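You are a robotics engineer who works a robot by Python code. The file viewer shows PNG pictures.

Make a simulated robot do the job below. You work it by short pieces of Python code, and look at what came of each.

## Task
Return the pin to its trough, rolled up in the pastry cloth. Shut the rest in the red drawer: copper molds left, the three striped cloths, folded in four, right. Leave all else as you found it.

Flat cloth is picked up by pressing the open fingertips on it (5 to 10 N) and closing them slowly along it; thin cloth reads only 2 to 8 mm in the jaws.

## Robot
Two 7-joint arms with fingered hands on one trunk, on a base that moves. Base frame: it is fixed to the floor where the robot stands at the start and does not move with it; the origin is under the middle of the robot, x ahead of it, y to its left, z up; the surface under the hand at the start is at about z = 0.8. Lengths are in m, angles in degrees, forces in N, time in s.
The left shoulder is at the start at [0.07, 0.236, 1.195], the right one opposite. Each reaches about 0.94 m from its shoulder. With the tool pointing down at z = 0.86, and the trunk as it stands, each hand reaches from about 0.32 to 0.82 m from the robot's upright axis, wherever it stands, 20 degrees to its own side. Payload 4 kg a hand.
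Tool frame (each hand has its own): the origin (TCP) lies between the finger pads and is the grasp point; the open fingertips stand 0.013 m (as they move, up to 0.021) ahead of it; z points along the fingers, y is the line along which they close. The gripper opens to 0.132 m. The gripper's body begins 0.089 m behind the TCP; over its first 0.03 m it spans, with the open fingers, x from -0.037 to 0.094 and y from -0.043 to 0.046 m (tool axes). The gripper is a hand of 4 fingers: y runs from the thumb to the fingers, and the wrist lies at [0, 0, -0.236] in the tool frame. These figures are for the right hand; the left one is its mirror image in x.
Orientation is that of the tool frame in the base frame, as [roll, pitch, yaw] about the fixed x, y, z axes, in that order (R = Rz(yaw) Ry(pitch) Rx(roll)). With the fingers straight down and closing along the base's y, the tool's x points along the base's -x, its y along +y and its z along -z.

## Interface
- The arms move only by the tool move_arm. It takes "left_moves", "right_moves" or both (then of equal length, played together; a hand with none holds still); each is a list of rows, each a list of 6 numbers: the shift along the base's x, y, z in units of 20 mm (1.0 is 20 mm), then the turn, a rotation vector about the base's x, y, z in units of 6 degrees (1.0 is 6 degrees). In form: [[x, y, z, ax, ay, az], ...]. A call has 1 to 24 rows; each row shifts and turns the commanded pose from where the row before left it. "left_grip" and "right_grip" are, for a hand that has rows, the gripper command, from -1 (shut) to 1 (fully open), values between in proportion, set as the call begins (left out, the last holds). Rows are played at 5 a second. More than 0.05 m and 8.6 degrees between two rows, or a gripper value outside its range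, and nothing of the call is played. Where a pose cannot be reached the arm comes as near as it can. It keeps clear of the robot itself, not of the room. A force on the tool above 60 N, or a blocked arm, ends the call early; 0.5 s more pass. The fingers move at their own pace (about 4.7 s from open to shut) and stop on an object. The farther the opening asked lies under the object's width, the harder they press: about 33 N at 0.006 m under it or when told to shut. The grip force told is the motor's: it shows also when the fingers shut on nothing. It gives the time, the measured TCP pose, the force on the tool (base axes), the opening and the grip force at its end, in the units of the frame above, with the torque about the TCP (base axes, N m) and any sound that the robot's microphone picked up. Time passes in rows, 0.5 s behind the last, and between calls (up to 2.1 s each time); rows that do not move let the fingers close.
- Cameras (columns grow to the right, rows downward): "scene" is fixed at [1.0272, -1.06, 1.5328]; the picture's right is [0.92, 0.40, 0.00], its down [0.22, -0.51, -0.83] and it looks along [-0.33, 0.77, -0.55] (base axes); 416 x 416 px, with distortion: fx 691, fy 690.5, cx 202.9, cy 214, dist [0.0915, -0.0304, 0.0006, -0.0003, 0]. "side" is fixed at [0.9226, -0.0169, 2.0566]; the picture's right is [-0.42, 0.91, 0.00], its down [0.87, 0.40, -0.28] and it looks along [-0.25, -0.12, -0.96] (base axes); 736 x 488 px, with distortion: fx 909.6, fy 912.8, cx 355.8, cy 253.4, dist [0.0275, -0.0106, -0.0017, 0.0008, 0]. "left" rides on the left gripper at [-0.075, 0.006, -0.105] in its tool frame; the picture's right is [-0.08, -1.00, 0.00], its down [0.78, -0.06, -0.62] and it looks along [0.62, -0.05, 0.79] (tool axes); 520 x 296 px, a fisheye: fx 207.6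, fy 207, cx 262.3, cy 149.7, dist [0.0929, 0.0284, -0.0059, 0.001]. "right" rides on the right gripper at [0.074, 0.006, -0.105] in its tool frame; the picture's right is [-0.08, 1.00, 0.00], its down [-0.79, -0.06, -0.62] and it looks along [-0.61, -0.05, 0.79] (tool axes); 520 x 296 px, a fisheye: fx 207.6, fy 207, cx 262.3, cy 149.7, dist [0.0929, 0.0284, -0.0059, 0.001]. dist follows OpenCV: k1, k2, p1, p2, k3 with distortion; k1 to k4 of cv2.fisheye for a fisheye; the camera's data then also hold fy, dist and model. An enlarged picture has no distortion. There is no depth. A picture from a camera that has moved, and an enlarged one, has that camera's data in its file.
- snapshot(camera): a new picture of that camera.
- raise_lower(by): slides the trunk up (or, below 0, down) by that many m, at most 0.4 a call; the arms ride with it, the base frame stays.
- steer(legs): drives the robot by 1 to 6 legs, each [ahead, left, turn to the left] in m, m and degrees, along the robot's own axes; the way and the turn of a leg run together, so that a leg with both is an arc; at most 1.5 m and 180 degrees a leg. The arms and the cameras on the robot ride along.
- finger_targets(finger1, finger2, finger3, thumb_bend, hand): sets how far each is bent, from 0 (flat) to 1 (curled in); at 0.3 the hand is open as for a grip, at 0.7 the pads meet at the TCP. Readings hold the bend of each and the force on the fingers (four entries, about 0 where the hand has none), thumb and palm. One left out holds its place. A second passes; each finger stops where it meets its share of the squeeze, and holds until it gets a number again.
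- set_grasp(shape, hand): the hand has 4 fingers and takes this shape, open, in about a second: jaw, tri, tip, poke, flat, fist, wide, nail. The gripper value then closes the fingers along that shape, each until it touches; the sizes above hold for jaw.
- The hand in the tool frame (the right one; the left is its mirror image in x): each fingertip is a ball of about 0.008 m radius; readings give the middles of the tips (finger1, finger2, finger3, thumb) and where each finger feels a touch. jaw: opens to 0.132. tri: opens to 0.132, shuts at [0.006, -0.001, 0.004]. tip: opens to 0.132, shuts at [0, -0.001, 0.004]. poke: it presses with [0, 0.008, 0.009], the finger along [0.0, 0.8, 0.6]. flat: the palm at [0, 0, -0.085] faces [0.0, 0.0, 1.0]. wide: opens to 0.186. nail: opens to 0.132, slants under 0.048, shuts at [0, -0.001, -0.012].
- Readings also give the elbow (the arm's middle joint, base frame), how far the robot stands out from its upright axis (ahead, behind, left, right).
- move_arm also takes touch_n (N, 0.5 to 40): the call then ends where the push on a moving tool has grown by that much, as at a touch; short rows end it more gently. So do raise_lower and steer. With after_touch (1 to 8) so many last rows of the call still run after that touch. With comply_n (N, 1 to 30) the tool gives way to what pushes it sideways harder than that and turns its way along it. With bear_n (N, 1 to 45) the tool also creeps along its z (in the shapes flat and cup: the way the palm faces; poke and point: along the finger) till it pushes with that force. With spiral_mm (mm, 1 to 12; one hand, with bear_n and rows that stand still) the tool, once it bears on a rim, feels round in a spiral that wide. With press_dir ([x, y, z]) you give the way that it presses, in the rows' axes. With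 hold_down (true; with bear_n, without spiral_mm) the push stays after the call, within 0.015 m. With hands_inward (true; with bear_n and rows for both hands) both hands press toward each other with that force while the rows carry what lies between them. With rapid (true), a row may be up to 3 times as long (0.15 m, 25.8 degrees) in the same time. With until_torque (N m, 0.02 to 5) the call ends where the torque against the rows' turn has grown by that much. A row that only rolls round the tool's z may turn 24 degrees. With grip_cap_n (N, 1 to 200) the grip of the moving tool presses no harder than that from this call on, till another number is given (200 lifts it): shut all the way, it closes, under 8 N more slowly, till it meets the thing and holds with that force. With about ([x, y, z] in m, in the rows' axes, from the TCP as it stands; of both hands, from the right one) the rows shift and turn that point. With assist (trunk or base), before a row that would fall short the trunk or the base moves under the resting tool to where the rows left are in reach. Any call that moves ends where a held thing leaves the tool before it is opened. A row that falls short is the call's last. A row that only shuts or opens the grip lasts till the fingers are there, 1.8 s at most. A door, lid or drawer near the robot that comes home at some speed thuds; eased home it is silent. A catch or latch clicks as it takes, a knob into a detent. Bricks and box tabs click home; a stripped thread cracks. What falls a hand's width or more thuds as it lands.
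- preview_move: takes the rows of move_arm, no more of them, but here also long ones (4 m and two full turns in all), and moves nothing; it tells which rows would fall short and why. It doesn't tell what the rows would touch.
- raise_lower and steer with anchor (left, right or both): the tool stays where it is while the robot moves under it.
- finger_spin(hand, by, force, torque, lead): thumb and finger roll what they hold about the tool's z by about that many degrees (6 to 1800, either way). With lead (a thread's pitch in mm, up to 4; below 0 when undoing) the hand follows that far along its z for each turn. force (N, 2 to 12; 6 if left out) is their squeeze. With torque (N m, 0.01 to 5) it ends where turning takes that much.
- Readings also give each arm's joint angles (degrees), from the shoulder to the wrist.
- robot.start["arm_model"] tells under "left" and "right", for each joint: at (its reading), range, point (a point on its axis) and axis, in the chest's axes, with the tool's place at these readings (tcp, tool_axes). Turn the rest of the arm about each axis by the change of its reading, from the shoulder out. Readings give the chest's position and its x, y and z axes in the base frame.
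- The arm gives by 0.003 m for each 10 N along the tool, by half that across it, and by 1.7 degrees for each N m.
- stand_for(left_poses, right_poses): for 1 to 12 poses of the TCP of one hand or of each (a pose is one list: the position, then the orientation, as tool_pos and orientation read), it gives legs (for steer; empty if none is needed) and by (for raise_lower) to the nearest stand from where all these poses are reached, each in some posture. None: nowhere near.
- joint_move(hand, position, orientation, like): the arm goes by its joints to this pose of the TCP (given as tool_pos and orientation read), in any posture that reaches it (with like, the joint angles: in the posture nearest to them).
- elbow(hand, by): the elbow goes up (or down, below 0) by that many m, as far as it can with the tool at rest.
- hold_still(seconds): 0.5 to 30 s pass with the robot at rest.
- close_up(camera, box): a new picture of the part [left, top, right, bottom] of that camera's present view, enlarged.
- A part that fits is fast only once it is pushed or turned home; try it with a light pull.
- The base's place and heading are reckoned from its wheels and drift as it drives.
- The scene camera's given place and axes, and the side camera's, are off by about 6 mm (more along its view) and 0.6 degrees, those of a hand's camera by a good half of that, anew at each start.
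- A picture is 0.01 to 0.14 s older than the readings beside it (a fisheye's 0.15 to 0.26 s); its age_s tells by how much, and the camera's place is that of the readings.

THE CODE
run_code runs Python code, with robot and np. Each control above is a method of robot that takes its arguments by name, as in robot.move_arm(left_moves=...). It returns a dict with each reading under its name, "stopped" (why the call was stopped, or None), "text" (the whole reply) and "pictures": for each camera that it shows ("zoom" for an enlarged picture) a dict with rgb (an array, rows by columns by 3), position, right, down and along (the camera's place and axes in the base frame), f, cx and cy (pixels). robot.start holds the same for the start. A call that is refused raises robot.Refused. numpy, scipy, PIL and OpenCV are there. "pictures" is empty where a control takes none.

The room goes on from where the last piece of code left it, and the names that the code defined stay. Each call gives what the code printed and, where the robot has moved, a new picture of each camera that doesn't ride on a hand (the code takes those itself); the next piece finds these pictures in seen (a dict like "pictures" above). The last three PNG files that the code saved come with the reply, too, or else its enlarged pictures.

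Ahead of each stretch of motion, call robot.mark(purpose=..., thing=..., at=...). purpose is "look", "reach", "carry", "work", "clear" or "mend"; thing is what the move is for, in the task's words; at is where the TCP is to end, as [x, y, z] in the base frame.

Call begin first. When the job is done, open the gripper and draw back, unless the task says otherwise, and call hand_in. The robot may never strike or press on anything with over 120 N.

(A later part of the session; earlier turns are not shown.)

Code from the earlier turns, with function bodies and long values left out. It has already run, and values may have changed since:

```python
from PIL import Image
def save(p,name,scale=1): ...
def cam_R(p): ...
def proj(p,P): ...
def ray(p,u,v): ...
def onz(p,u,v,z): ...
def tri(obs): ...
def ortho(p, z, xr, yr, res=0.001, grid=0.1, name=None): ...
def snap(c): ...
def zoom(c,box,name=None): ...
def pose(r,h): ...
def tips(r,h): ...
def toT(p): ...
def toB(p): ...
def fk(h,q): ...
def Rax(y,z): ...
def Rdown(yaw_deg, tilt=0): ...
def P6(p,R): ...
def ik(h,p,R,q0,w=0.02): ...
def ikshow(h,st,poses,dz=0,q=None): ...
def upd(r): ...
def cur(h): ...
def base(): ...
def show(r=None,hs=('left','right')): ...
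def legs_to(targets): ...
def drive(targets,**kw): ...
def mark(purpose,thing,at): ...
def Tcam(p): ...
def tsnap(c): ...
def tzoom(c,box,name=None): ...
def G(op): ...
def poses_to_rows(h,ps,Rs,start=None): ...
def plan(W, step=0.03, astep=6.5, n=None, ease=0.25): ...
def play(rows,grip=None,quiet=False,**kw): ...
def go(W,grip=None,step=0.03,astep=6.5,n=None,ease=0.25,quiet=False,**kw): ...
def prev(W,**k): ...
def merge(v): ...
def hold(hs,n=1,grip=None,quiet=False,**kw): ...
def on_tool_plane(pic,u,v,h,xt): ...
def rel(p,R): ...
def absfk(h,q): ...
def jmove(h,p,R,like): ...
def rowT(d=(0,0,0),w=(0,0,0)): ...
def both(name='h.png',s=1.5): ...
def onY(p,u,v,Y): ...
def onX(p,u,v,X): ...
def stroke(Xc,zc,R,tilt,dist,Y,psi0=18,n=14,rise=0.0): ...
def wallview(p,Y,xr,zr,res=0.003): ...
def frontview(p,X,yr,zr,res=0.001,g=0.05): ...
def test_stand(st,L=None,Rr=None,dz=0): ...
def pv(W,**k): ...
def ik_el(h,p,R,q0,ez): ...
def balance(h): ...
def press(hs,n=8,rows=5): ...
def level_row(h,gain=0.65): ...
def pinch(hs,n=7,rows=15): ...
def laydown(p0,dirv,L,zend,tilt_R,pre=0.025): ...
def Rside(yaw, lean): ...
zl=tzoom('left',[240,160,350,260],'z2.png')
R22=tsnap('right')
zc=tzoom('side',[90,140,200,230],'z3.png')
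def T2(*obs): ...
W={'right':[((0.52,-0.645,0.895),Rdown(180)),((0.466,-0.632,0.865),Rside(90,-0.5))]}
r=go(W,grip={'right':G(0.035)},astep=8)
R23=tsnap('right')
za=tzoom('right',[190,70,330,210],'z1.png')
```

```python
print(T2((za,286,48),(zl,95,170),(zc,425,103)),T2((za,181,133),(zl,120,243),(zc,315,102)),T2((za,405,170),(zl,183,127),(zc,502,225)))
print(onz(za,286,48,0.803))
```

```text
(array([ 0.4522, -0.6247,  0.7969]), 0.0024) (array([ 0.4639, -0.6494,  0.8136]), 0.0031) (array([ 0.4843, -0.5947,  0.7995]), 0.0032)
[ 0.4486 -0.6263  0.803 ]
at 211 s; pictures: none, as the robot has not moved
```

```python
go({'right':[((0.465,-0.637,0.82),None)]},step=0.02,quiet=True)
r=press(['right'],n=6,rows=4)
r=pinch(['right'],n=6,rows=10)
za=tzoom('right',[190,70,330,210],'z1.png')
r=go({'right':[((0.462,-0.642,0.84),None),((0.455,-0.67,0.87),Rdown(105))]},step=0.012)
print(r['right_bend'],r['right_fingertips'])
zb=tzoom('right',[160,40,360,240],'z2.png')
zl=tzoom('left',[220,170,350,290],'z3.png')
```

```text
right [ 0.4652 -0.6373  0.8151] balance,F,xoff [-1.335  6.399  0.007]
t 215.2 stopped None base [-0.042  -0.7051 -0.3   ] chest z 1.1952
  right [ 0.4652 -0.6375  0.8152] y [ 0.01  1.   -0.01] z [-0.   -0.01 -1.  ] F [ 0.9 -1.3  6.7] gap 0.0008 gf 33.5 ff [0.0, 0.0, 0.0, 0.0, 0.0, 0.0] 
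     q [97.1, -3.7, -112.7, 79.5, -68.6, 11.0, 83.9]
right [0.12, 0.72, 0.1, 0.67] [[0.0229, 0.0913, -0.0022], [0.0002, 0.0039, 0.0056], [-0.0235, 0.0925, -0.0037], [-0.0003, -0.0134, 0.0035]]
t 217.7 stopped None base [-0.042  -0.7051 -0.3   ] chest z 1.1952
  right [ 0.4559 -0.6698  0.8679] y [-0.26  0.97 -0.  ] z [-0. -0. -1.] F [ 0.2  0.6 -0.2] gap 0.0004 gf 32.8 ff [0.0, 0.0, 0.0, 0.1, 0.0, 0.1] 
     q [103.7, 3.0, -110.5, 90.0, -70.4, 13.6, 71.7]
[0.15, 0.72, 0.27, 0.67] [[0.0225, 0.0888, -0.0006], [0.0002, 0.0039, 0.0056], [-0.0228, 0.0778, 0.0045], [-0.0003, -0.0134, 0.0035]]
at 218 s; pictures: scene, side, z1.png, z2.png, z3.png
```

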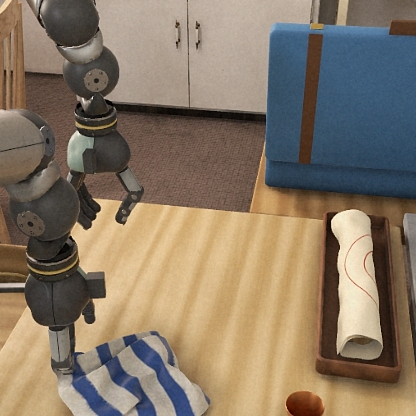

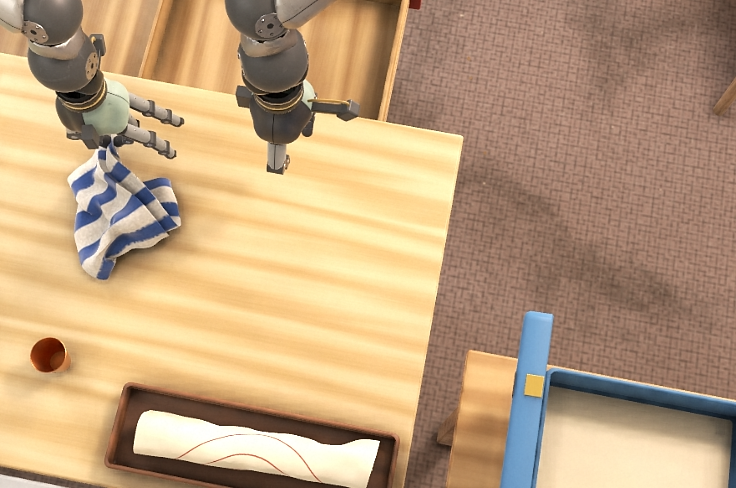

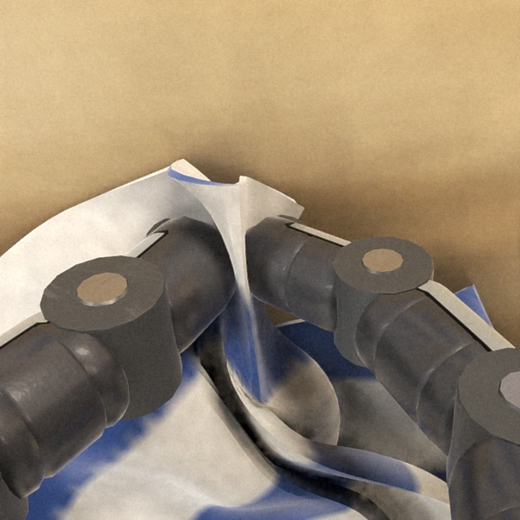

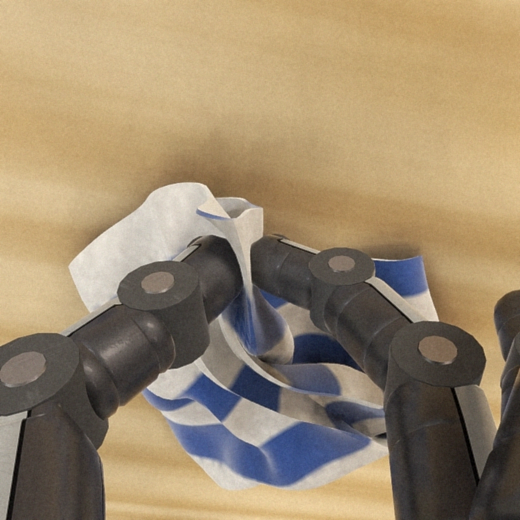

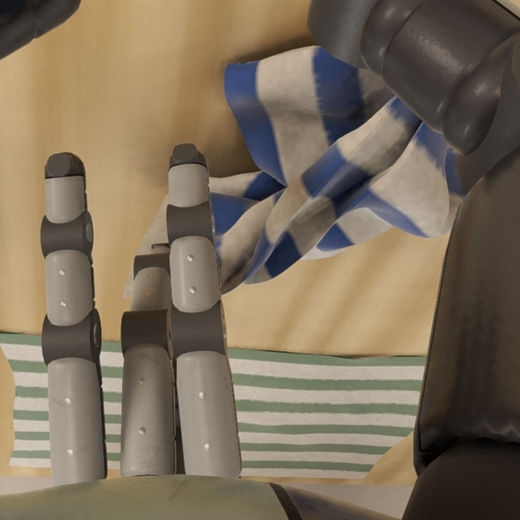

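```python
mark('mend','blue striped cloth',(0.49,-0.60,0.814))
upd(robot.set_grasp(shape='tip',hand='left'))
W={'right':[((0.50,-0.735,0.885),Rdown(140)),((0.555,-0.775,0.87),Rdown(180))],
   'left':[((0.46,-0.47,0.915),Rdown(215)),((0.49,-0.56,0.885),Rside(255,-0.5))]}
print(pv(W,step=0.02))
r=go(W,grip={'left':G(0.036)},step=0.02)
print(r['right_bend'],r['left_bend'])
L24,R24=both(s=2)
zc=tzoom('side',[0,110,220,310],'z3.png')
```

```text
(14, 'every row is in reach')
t 222.0 stopped None base [-0.042  -0.7051 -0.3   ] chest z 1.1952
  right [ 0.5553 -0.7755  0.8702] y [-1.   -0.    0.01] z [-0.01  0.   -1.  ] F [0.2 0.3 0. ] gap 0.0004 gf 33.0 ff [0.0, 0.1, 0.0, 0.0, 0.1, 0.0] 
     q [110.3, 8.0, -128.0, 79.6, -58.6, 25.8, -18.5]
  left [ 0.4898 -0.5601  0.885 ] y [-0.26 -0.97  0.01] z [-0. -0. -1.] F [-0.3  0.3  0.5] gap 0.0369 gf 0.1 ff [0.1, 0.0, 0.0, 0.1, 0.0, 0.0] 
     q [107.5, 28.3, -114.2, 100.2, -71.6, 12.4, 56.1]
[0.15, 0.72, 0.27, 0.67] [0.07, 0.59, 0.0, 0.59]
at 222 s; pictures: scene, side, h.png, z3.png
```

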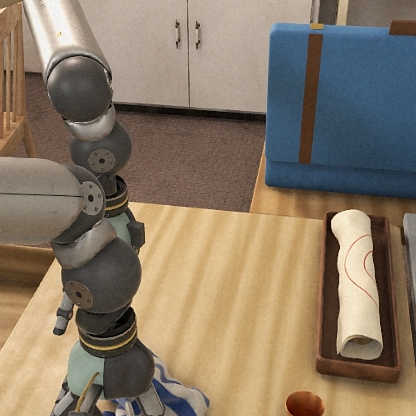

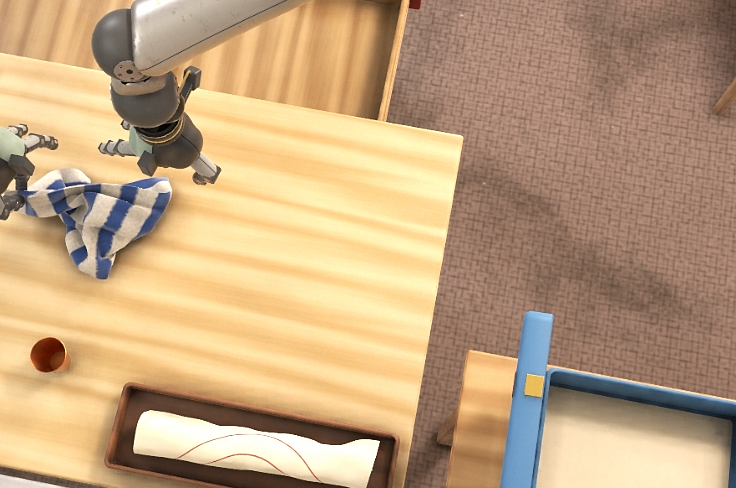

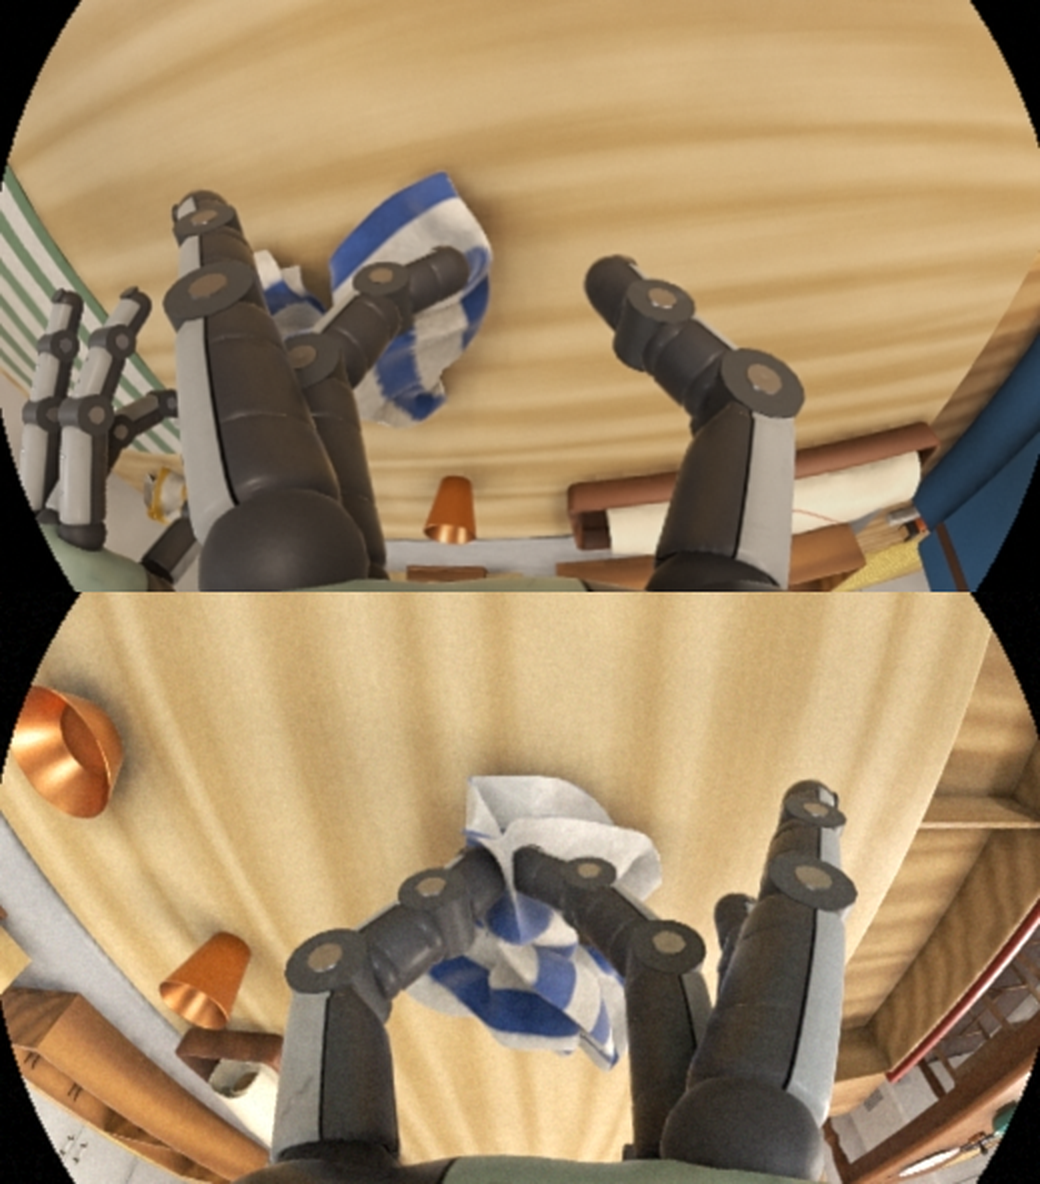

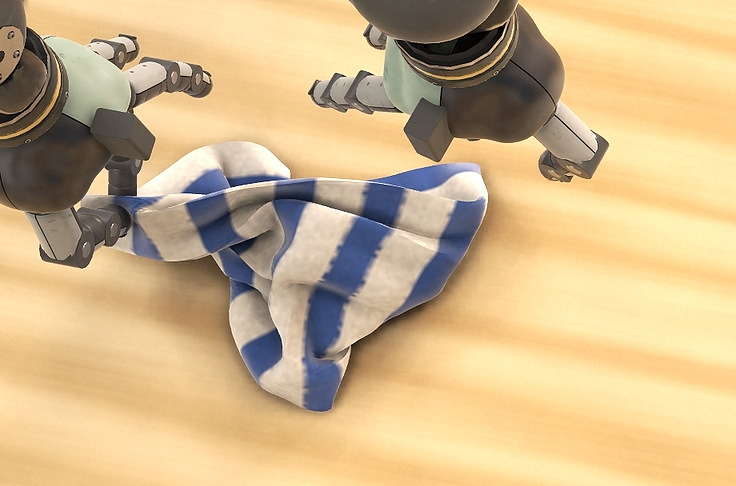

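```python
za=tzoom('left',[140,70,280,210],'z1.png')
zc=tzoom('side',[100,160,200,250],'z3.png')
zb=tzoom('right',[230,170,340,250],'z2.png')
```

```text
at 222 s; pictures: z1.png, z3.png, z2.png
```

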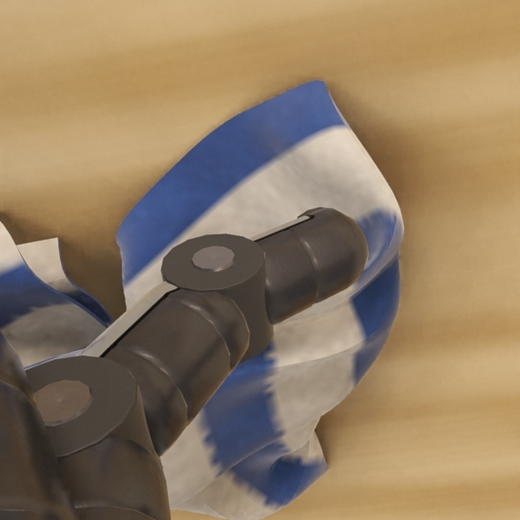

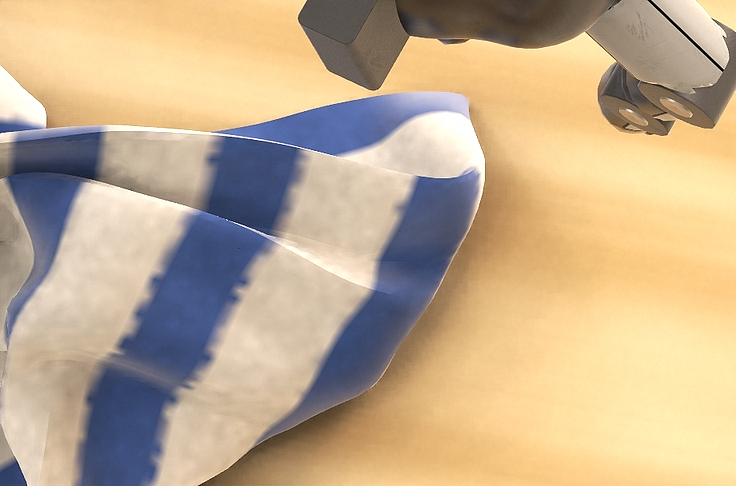

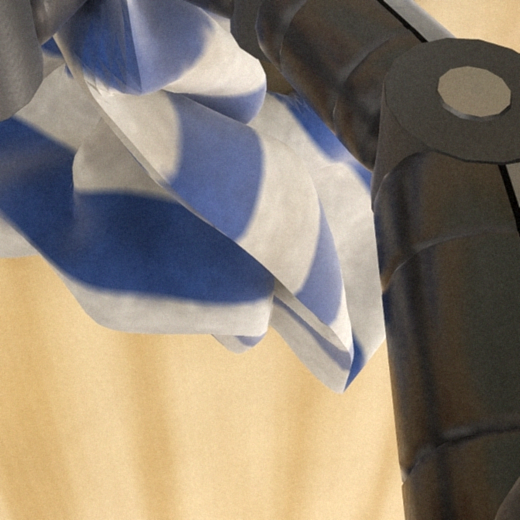

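```python
print(T2((za,323,81),(zc,467,96)))
for uv in [(323,81),(270,100),(200,140),(118,235),(345,125),(390,190)]: print(uv,onz(za,*uv,0.803))
ortho(za,0.803,(0.44,0.58),(-0.70,-0.54),0.0003,grid=0.02,name='o.png');
```

```text
(array([ 0.4783, -0.5956,  0.8022]), 0.0007)
(323, 81) [ 0.4783 -0.5961  0.803 ]
(270, 100) [ 0.4808 -0.6125  0.803 ]
(200, 140) [ 0.4887 -0.6369  0.803 ]
(118, 235) [ 0.515  -0.6766  0.803 ]
(345, 125) [ 0.4918 -0.5937  0.803 ]
(390, 190) [ 0.5148 -0.586   0.803 ]
at 222 s; pictures: o.png
```

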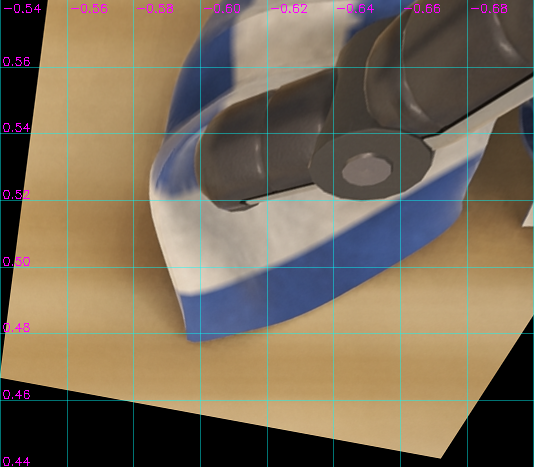

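```python
RL=Rside(272,-0.3)
go({'left':[((0.488,-0.603,0.85),RL),((0.495,-0.608,0.818),RL)]},step=0.018,quiet=True)
r=press(['left'],n=6,rows=4)
za=tzoom('left',[190,70,330,210],'z1.png')
```

```text
left [ 0.4952 -0.6095  0.8112] balance,F,xoff [0.102 3.697 0.01 ]
at 225 s; pictures: scene, side, z1.png
```

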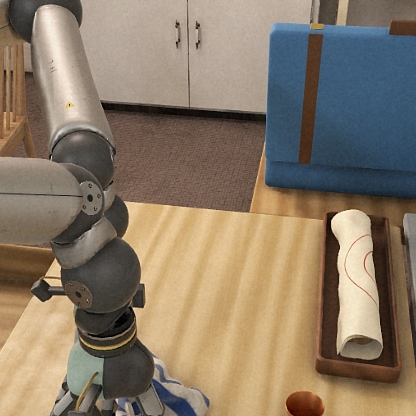

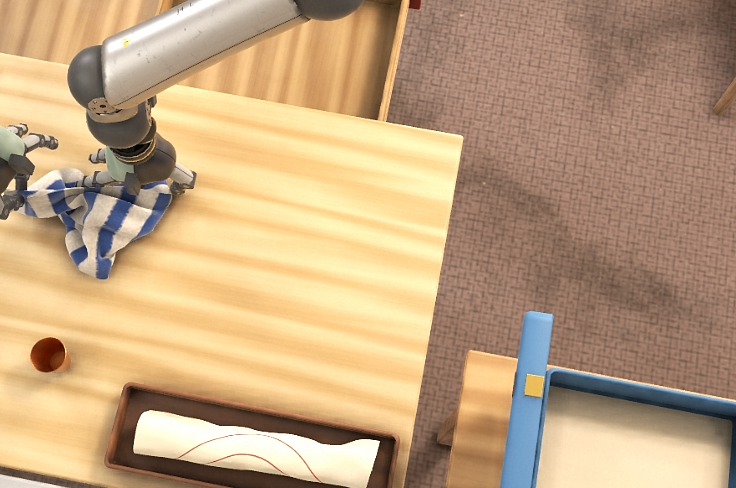

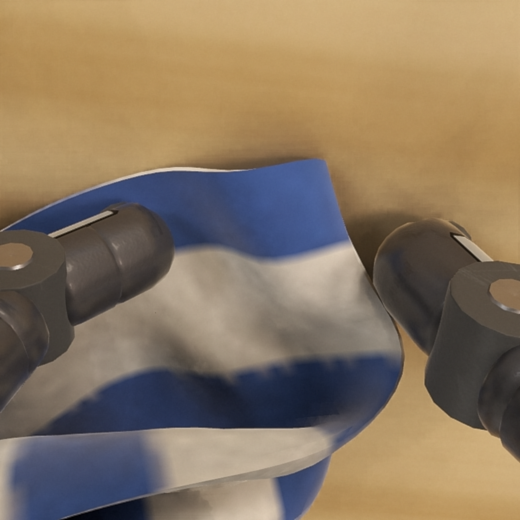

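```python
r=pinch(['left'],n=6,rows=10)
za=tzoom('left',[190,70,330,210],'z1.png')
r=go({'left':[((0.495,-0.603,0.845),None),((0.51,-0.575,0.89),Rdown(235))],'right':[((0.555,-0.778,0.875),None),((0.55,-0.785,0.90),None)]},step=0.014)
print(r['left_bend'],r['right_bend'])
L24,R24=both(s=2)
zc=tzoom('side',[0,110,220,310],'z3.png')
```

```text
t 227.2 stopped None base [-0.0419 -0.7051 -0.3   ] chest z 1.1949
  left [ 0.4955 -0.6091  0.8126] y [ 0.03 -1.    0.01] z [ 0.   -0.01 -1.  ] F [ 0.7 -1.6  1.9] gap 0.0 gf 33.2 ff [0.1, 0.1, 0.1, 0.0, 0.0, 0.1] 
     q [98.1, 20.4, -114.5, 92.9, -67.5, 6.2, 74.2]
left [0.13, 0.72, 0.1, 0.7] [[-0.0229, 0.0914, -0.0032], [0.0, 0.0059, 0.0041], [0.0229, 0.0933, -0.0051], [0.0001, -0.0106, 0.0041]]
t 229.9 stopped None base [-0.042  -0.7051 -0.3   ] chest z 1.1954
  left [ 0.5095 -0.5748  0.8881] y [-0.58 -0.82  0.  ] z [-0. -0. -1.] F [ 0.2 -0.3  0.3] gap 0.0 gf 33.0 ff [0.1, 0.0, 0.0, 0.0, 0.1, 0.0] 
     q [108.9, 23.9, -116.9, 95.0, -69.4, 15.4, 35.1]
  right [ 0.5502 -0.7841  0.8998] y [-1. -0.  0.] z [-0.  0. -1.] F [ 0.3  0.1 -0.2] gap 0.0004 gf 32.5 ff [0.0, 0.0, 0.0, 0.0, 0.1, 0.1] 
     q [113.6, 10.2, -126.8, 82.6, -60.5, 27.0, -18.5]
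[0.26, 0.72, 0.26, 0.7] [0.15, 0.72, 0.27, 0.67]
at 230 s; pictures: scene, side, z1.png, h.png, z3.png
```

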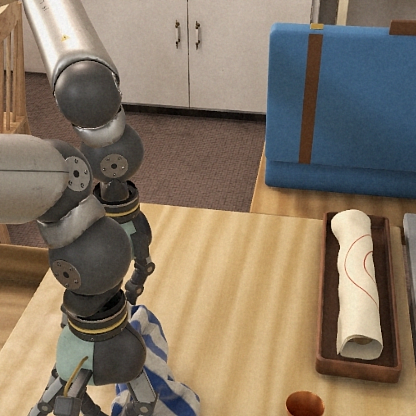

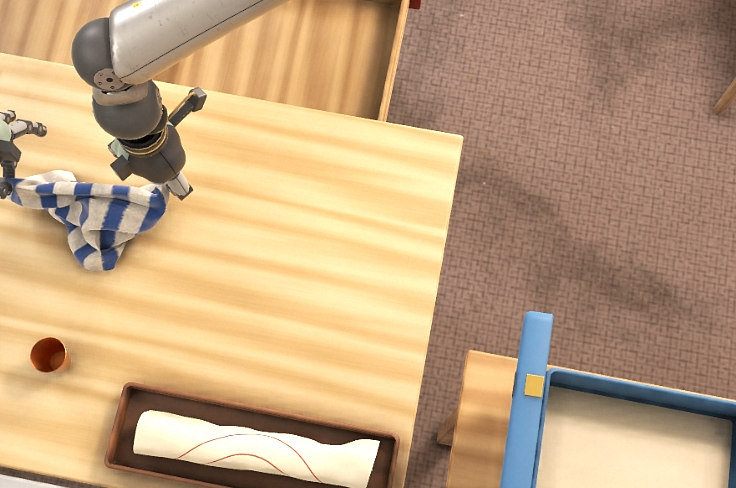

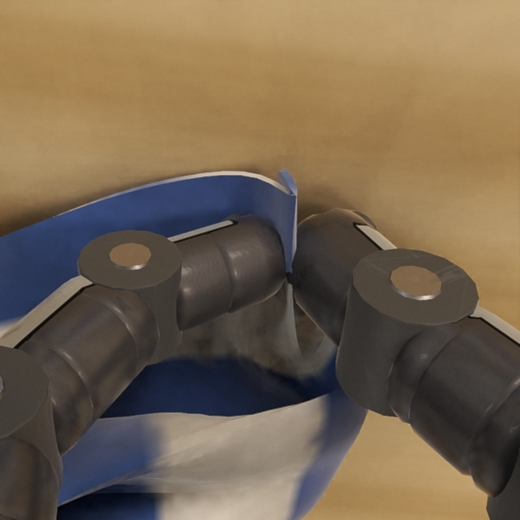

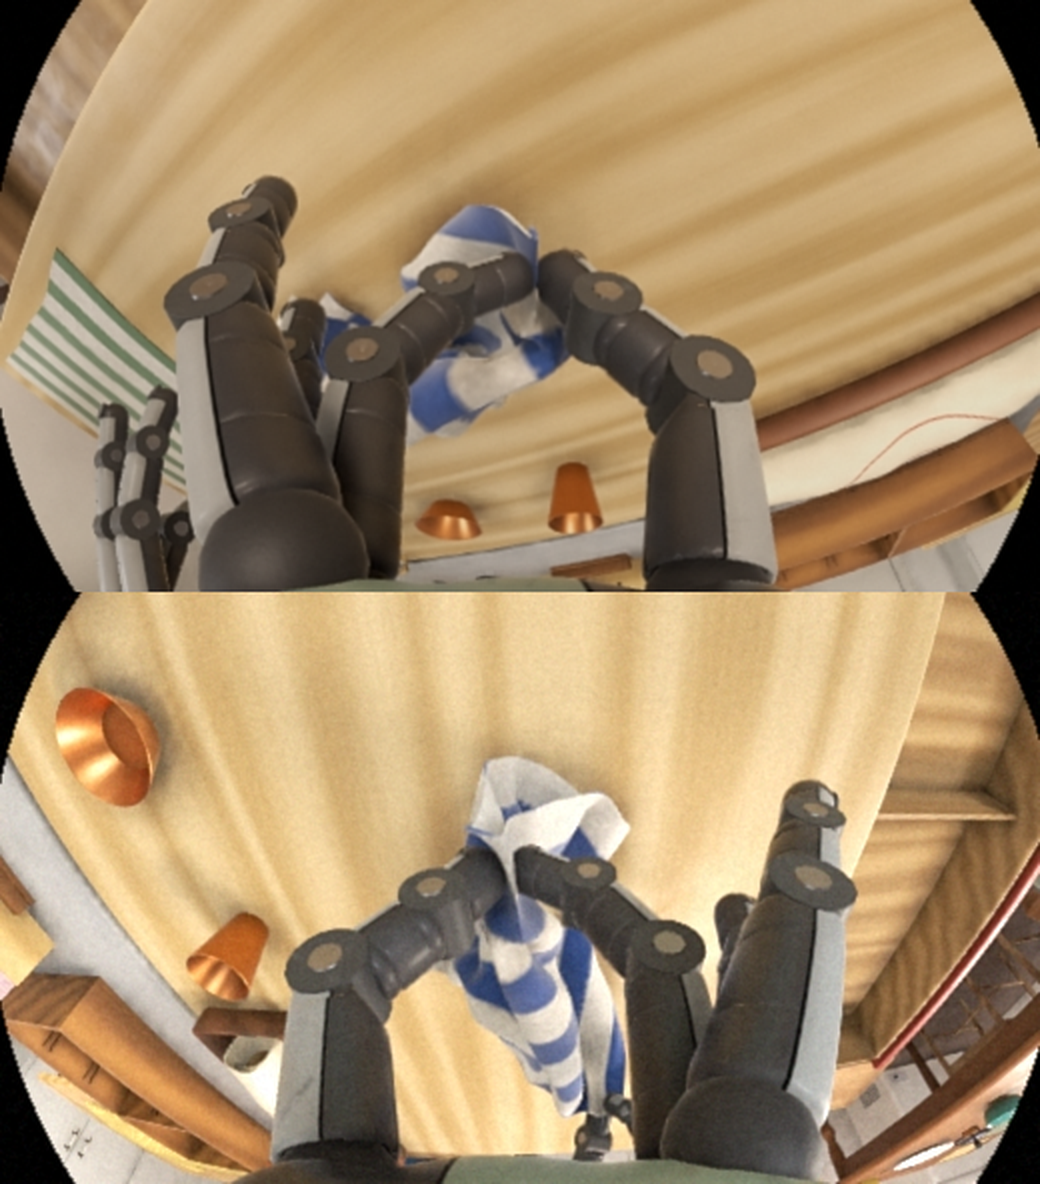

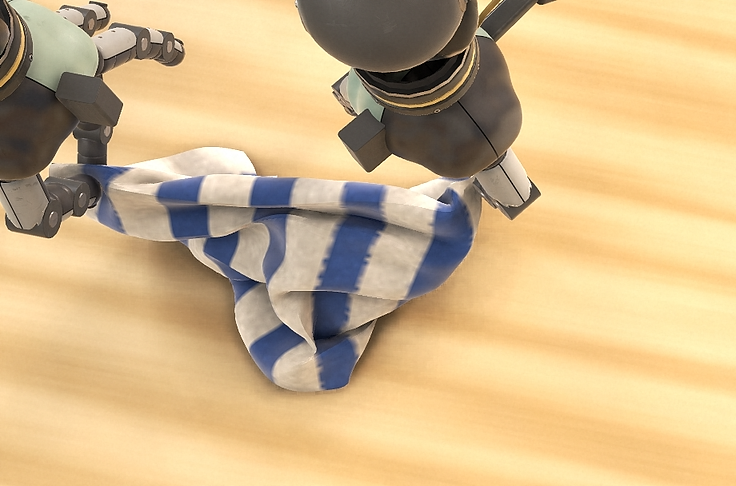

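```python
mark('mend','blue striped cloth',(0.57,-0.56,1.02))
r=go({'left':[((0.54,-0.562,0.95),Rdown(200)),((0.565,-0.558,1.02),Rdown(180))],'right':[((0.555,-0.795,0.955),None),((0.565,-0.802,1.022),None)]},step=0.018)
L24,R24=both(s=2)
za=tzoom('scene',[40,220,250,416],'z1.png')
zc=tzoom('side',[0,110,220,310],'z3.png')
```

```text
t 233.2 stopped None base [-0.042  -0.7051 -0.3   ] chest z 1.1956
  left [ 0.5645 -0.5567  1.0196] y [-1.   -0.01 -0.01] z [ 0.01  0.   -1.  ] F [-0.1  0.1  0. ] gap 0.0 gf 32.9 ff [0.0, 0.0, 0.1, 0.1, 0.0, 0.0] 
     q [124.8, 17.2, -125.7, 81.2, -71.4, 35.7, -29.9]
  right [ 0.5641 -0.8015  1.022 ] y [-1.  0.  0.] z [-0. -0. -1.] F [ 0.2  0.6 -0.3] gap 0.0004 gf 33.5 ff [0.0, 0.0, 0.1, 0.0, 0.1, 0.1] 
     q [125.4, 9.6, -127.2, 77.7, -68.0, 40.2, -25.9]
at 236 s; pictures: scene, side, h.png, z1.png, z3.png
```

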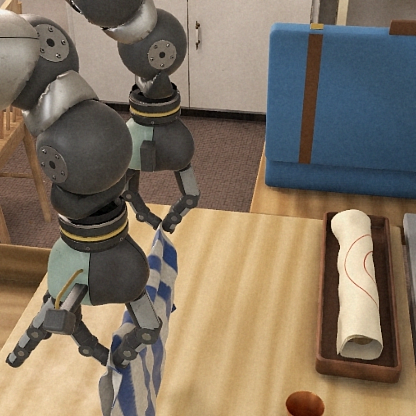

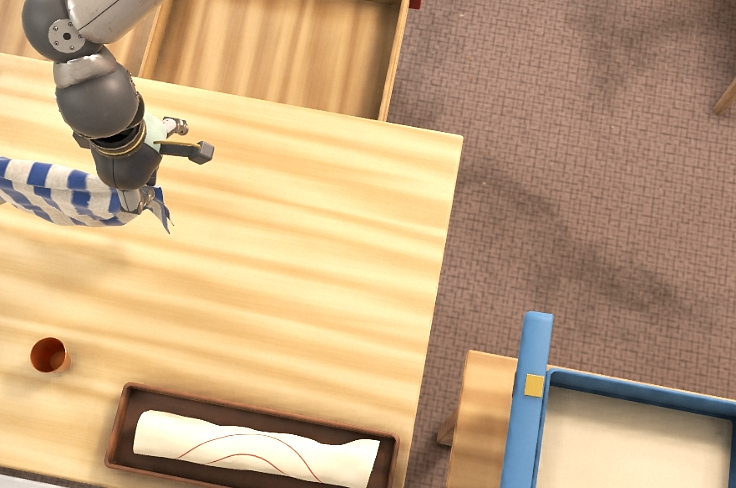

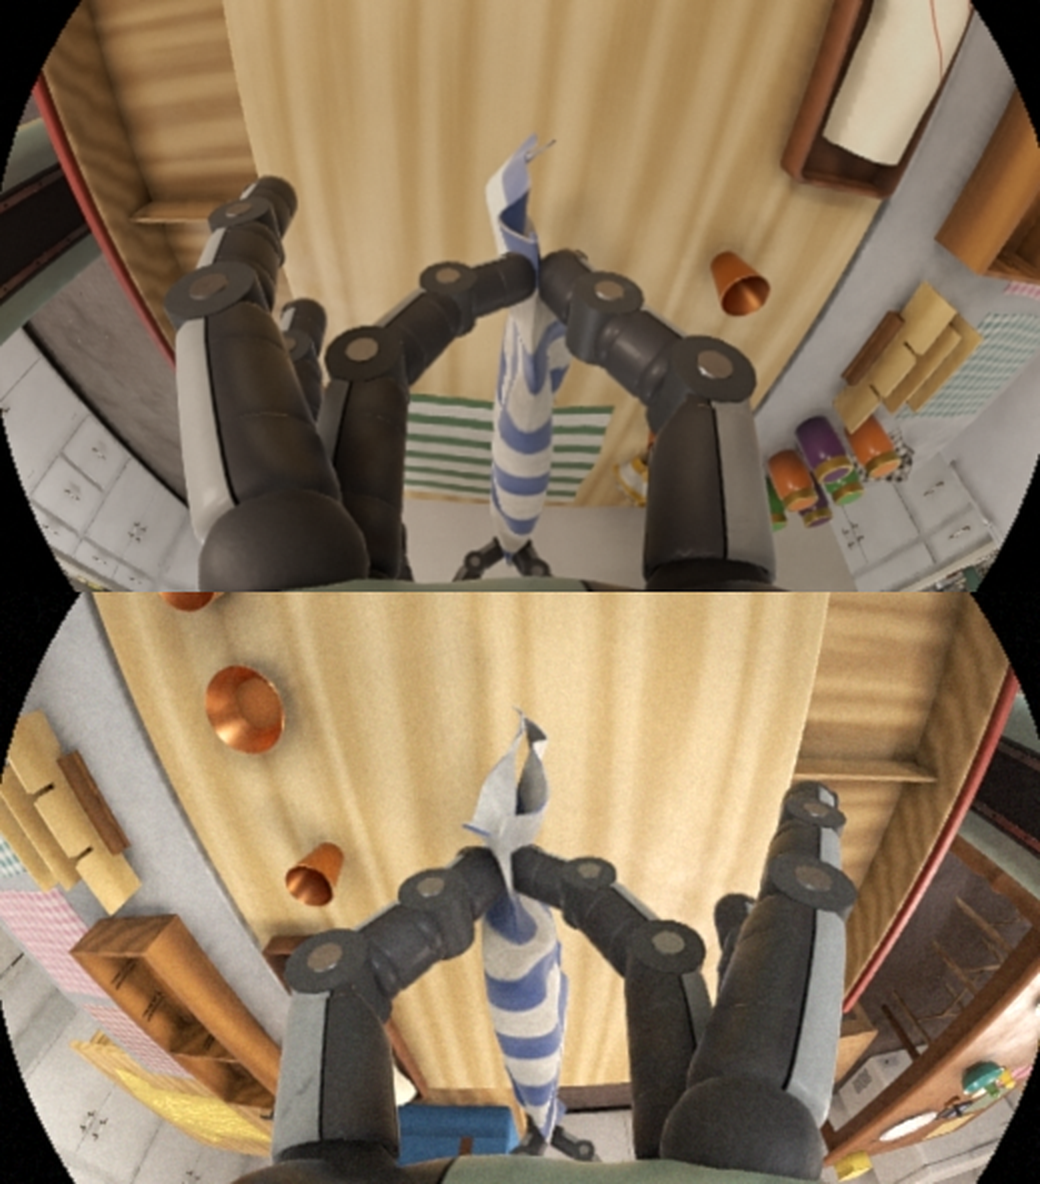

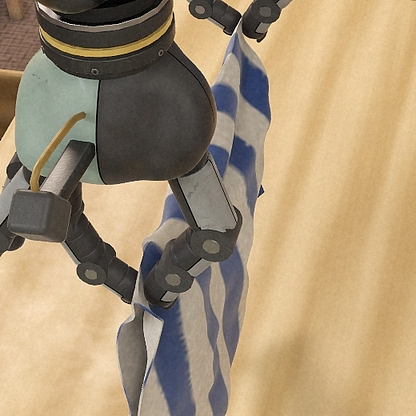

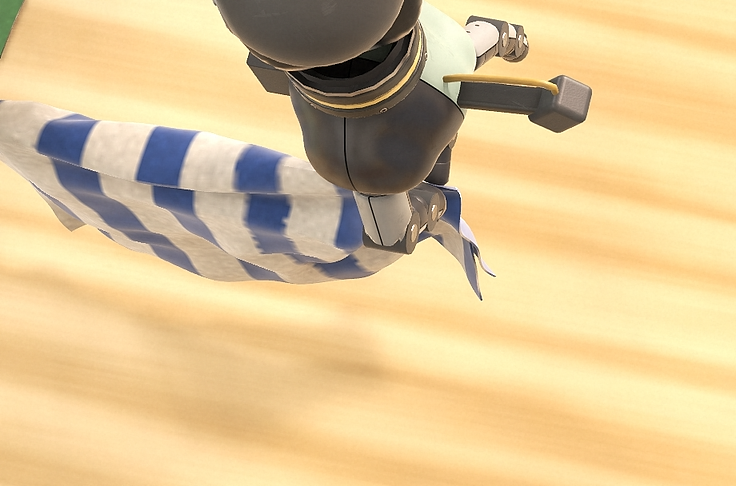

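```python
r=play({'left':[rowT((0,0.002,0))]*8,'right':[rowT((0,-0.002,0))]*8},touch_n=2)
L24,R24=both(s=2)
za=tzoom('scene',[40,220,250,416],'z1.png')
zc=tzoom('side',[0,110,220,310],'z3.png')
```

```text
t 239.9 stopped stopped in row 5 (right hand): the force on the tool changed by as much as was asked; the commanded pose now lies on the row's line, as far along as the tool got base [-0.042  -0.7051 -0.3   ] chest z 1.1956
  left [ 0.5644 -0.5519  1.0198] y [-1.   -0.01 -0.01] z [ 0.01  0.   -1.  ] F [ 0.1 -1.6  0.1] gap 0.0 gf 33.1 ff [0.0, 0.0, 0.0, 0.0, 0.0, 0.0] 
     q [125.0, 17.8, -125.8, 81.5, -71.5, 35.6, -30.3]
  right [ 0.5648 -0.8064  1.0215] y [-1. -0.  0.] z [-0. -0. -1.] F [ 0.1  1.9 -0.3] gap 0.0004 gf 32.7 ff [0.0, 0.0, 0.0, 0.0, 0.1, 0.0] 
     q [125.4, 10.1, -127.4, 77.9, -68.0, 40.1, -26.3]
at 240 s; pictures: scene, side, h.png, z1.png, z3.png
```

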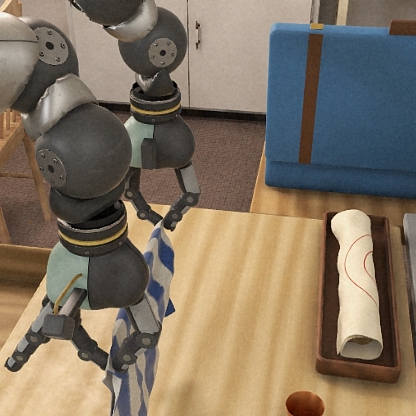

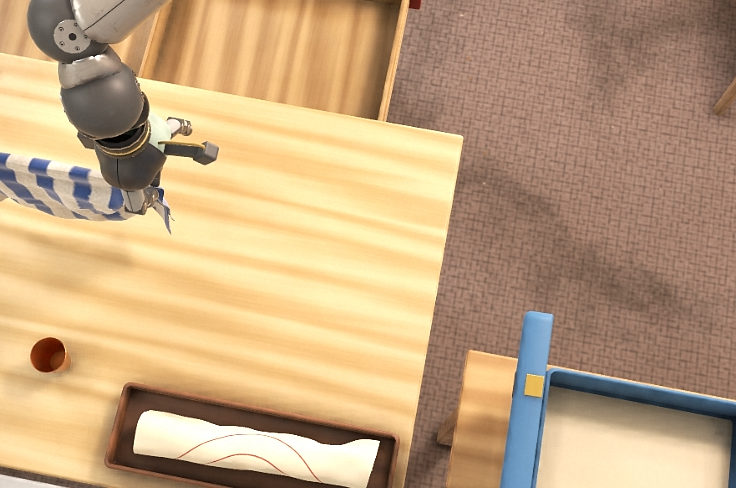

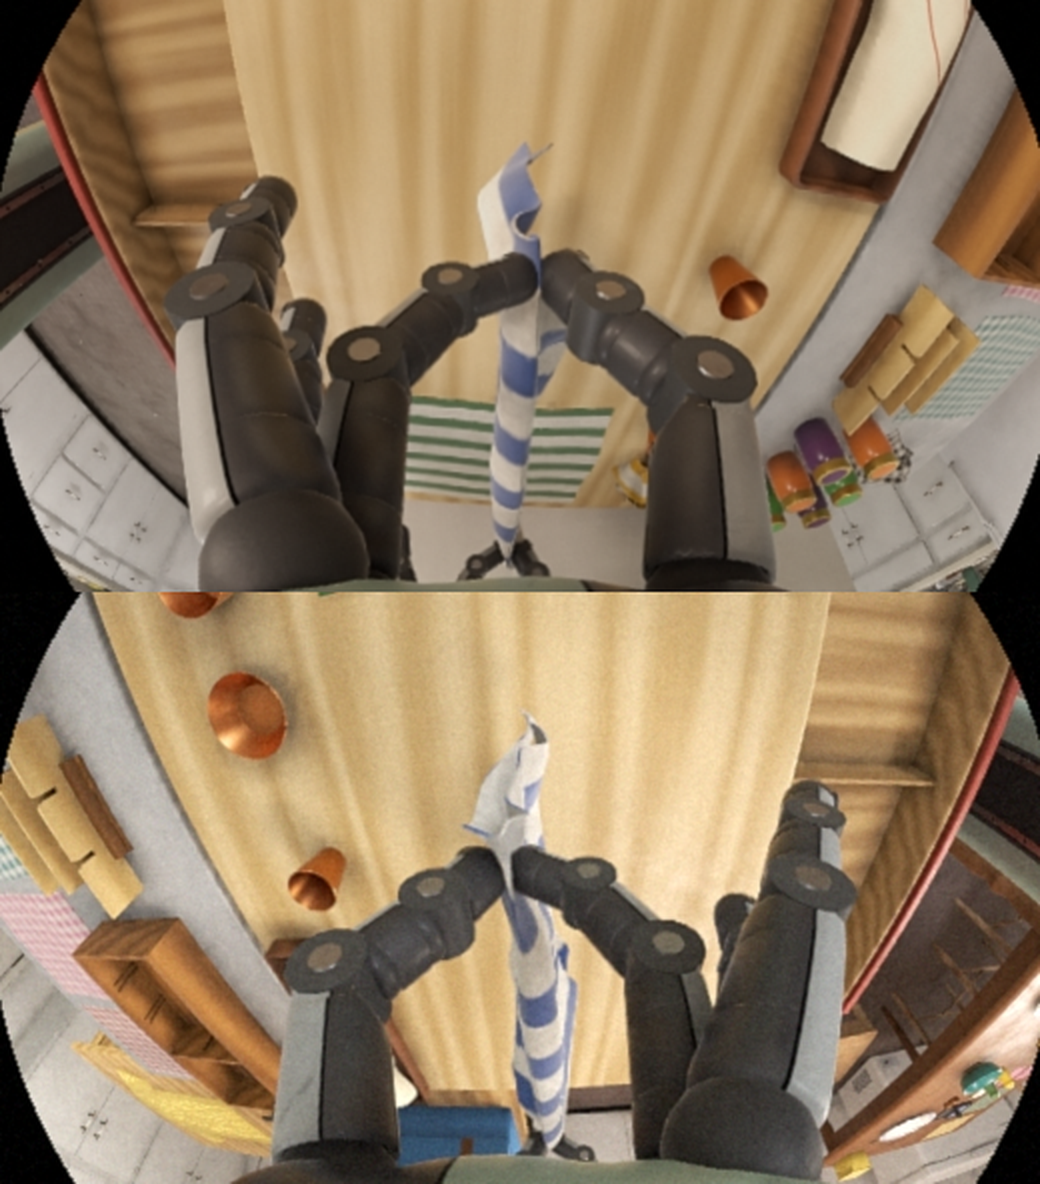

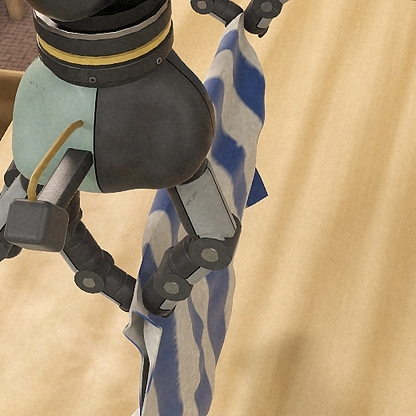

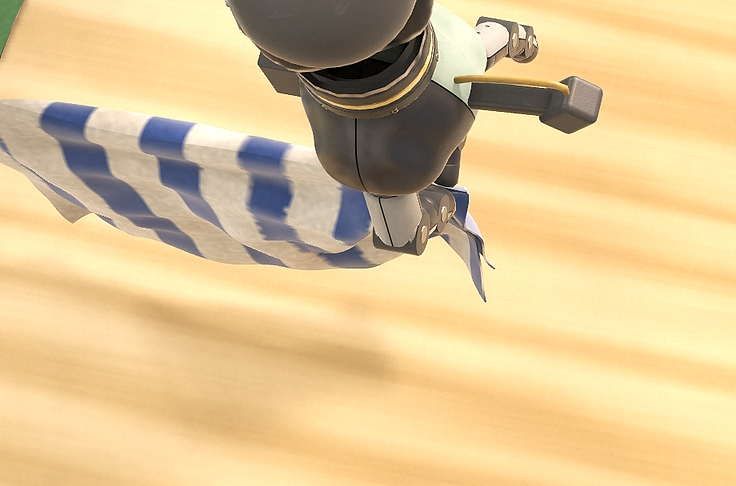

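```python
def pair(c,d,ax,R,dz=0.002):
    c=np.array(c,float); ax=np.array(ax,float)
    return (c+ax*d/2,R),(c-ax*d/2+[0,0,dz],R)
def pairpath(wps,d,ax=(0,1,0)):
    L=[];Rr=[]
    for c,R in wps:
        l,r_=pair(c,d,ax,R); L.append(l); Rr.append(r_)
    return {'left':L,'right':Rr}
W=pairpath([((0.595,-0.68,0.995),Rdown(180)),((0.57,-0.68,0.96),Rdown(180)),((0.46,-0.68,0.872),Rdown(180,2)),((0.395,-0.68,0.826),Rdown(180,4))],0.2535)
print(pv(W,step=0.014))
mark('mend','blue striped cloth',(0.395,-0.553,0.826))
r=go(W,step=0.014)
L24,R24=both(s=1.5)
zc=tzoom('side',[0,60,260,280],'z3.png')
```

```text
(25, 'every row is in reach')
t 246.1 stopped None base [-0.042  -0.7051 -0.3   ] chest z 1.1954
  left [ 0.3944 -0.5532  0.8264] y [-1.    0.   -0.06] z [ 0.06 -0.   -1.  ] F [ 0.1 -1.2  1.1] gap 0.0 gf 33.3 ff [0.0, 0.0, 0.0, 0.0, 0.0, 0.1] 
     q [109.9, 30.5, -126.3, 122.5, -59.2, -2.4, -2.9]
  right [ 0.3936 -0.8069  0.8283] y [-1.    0.   -0.07] z [ 0.07  0.   -1.  ] F [ 0.2  1.3 -0.2] gap 0.0004 gf 33.4 ff [0.2, 0.0, 0.1, 0.0, 0.0, 0.1] 
     q [110.5, 21.7, -125.7, 120.2, -56.9, -0.8, 3.1]
at 246 s; pictures: scene, side, h.png, z3.png
```

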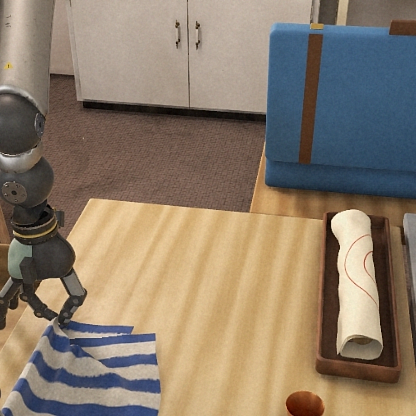

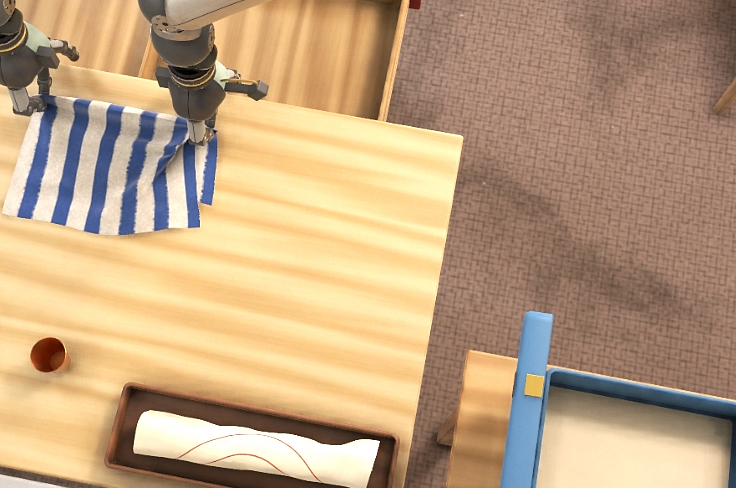

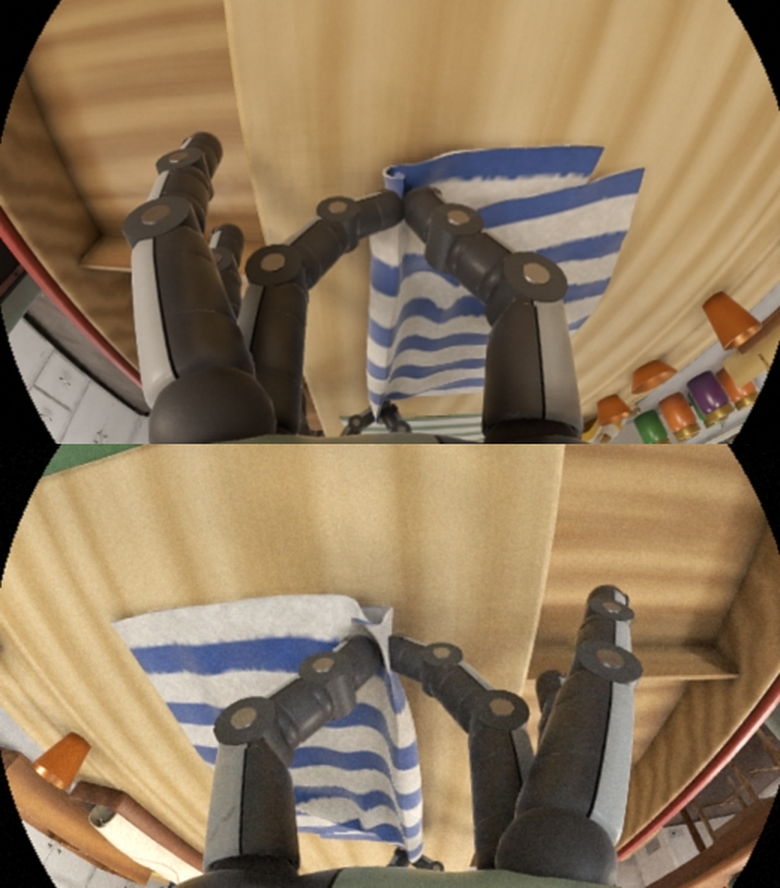

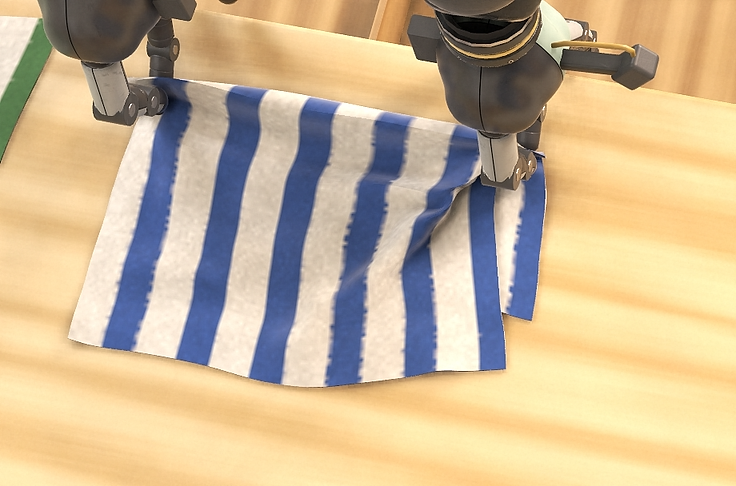

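```python
mark('clear','blue striped cloth',(0.44,-0.50,0.92))
go({'left':[((0.385,-0.553,0.828),None)],'right':[((0.384,-0.807,0.83),None)]},grip={'left':G(0.028),'right':G(0.028)},n=6,ease=0,quiet=True)
r=go({'left':[((0.375,-0.55,0.865),None),((0.44,-0.50,0.915),Rdown(180))],'right':[((0.374,-0.81,0.867),None),((0.44,-0.83,0.915),Rdown(180))]},step=0.022)
L25,R25=both(s=1.5)
zc=tzoom('side',[0,60,260,280],'z3.png')
a=ortho(L25,0.803,(0.3,0.62),(-0.90,-0.48),0.001,grid=0.05)
b_=ortho(R25,0.803,(0.3,0.62),(-0.90,-0.48),0.001,grid=0.05)
c_=ortho(zc,0.803,(0.3,0.62),(-0.90,-0.48),0.001,grid=0.05)
Image.fromarray(np.hstack([a,b_,c_])).save('o.png')
```

```text
t 249.9 stopped None base [-0.042  -0.7051 -0.3   ] chest z 1.1953
  left [ 0.4399 -0.4996  0.916 ] y [-1.  0.  0.] z [-0.   -0.01 -1.  ] F [-0.1  0.2  0.4] gap 0.0281 gf 0.2 ff [0.0, 0.0, 0.0, 0.0, 0.1, 0.0] 
     q [120.9, 38.1, -124.9, 115.5, -66.3, 15.4, -16.6]
  right [ 0.4401 -0.83    0.9151] y [-1. -0.  0.] z [-0.  0. -1.] F [ 0.1 -0.  -0.3] gap 0.0277 gf 0.1 ff [0.0, 0.0, 0.1, 0.0, 0.0, 0.0] 
     q [119.9, 25.6, -122.9, 112.5, -62.3, 17.5, -6.9]
at 250 s; pictures: scene, side, h.png, z3.png, o.png
```

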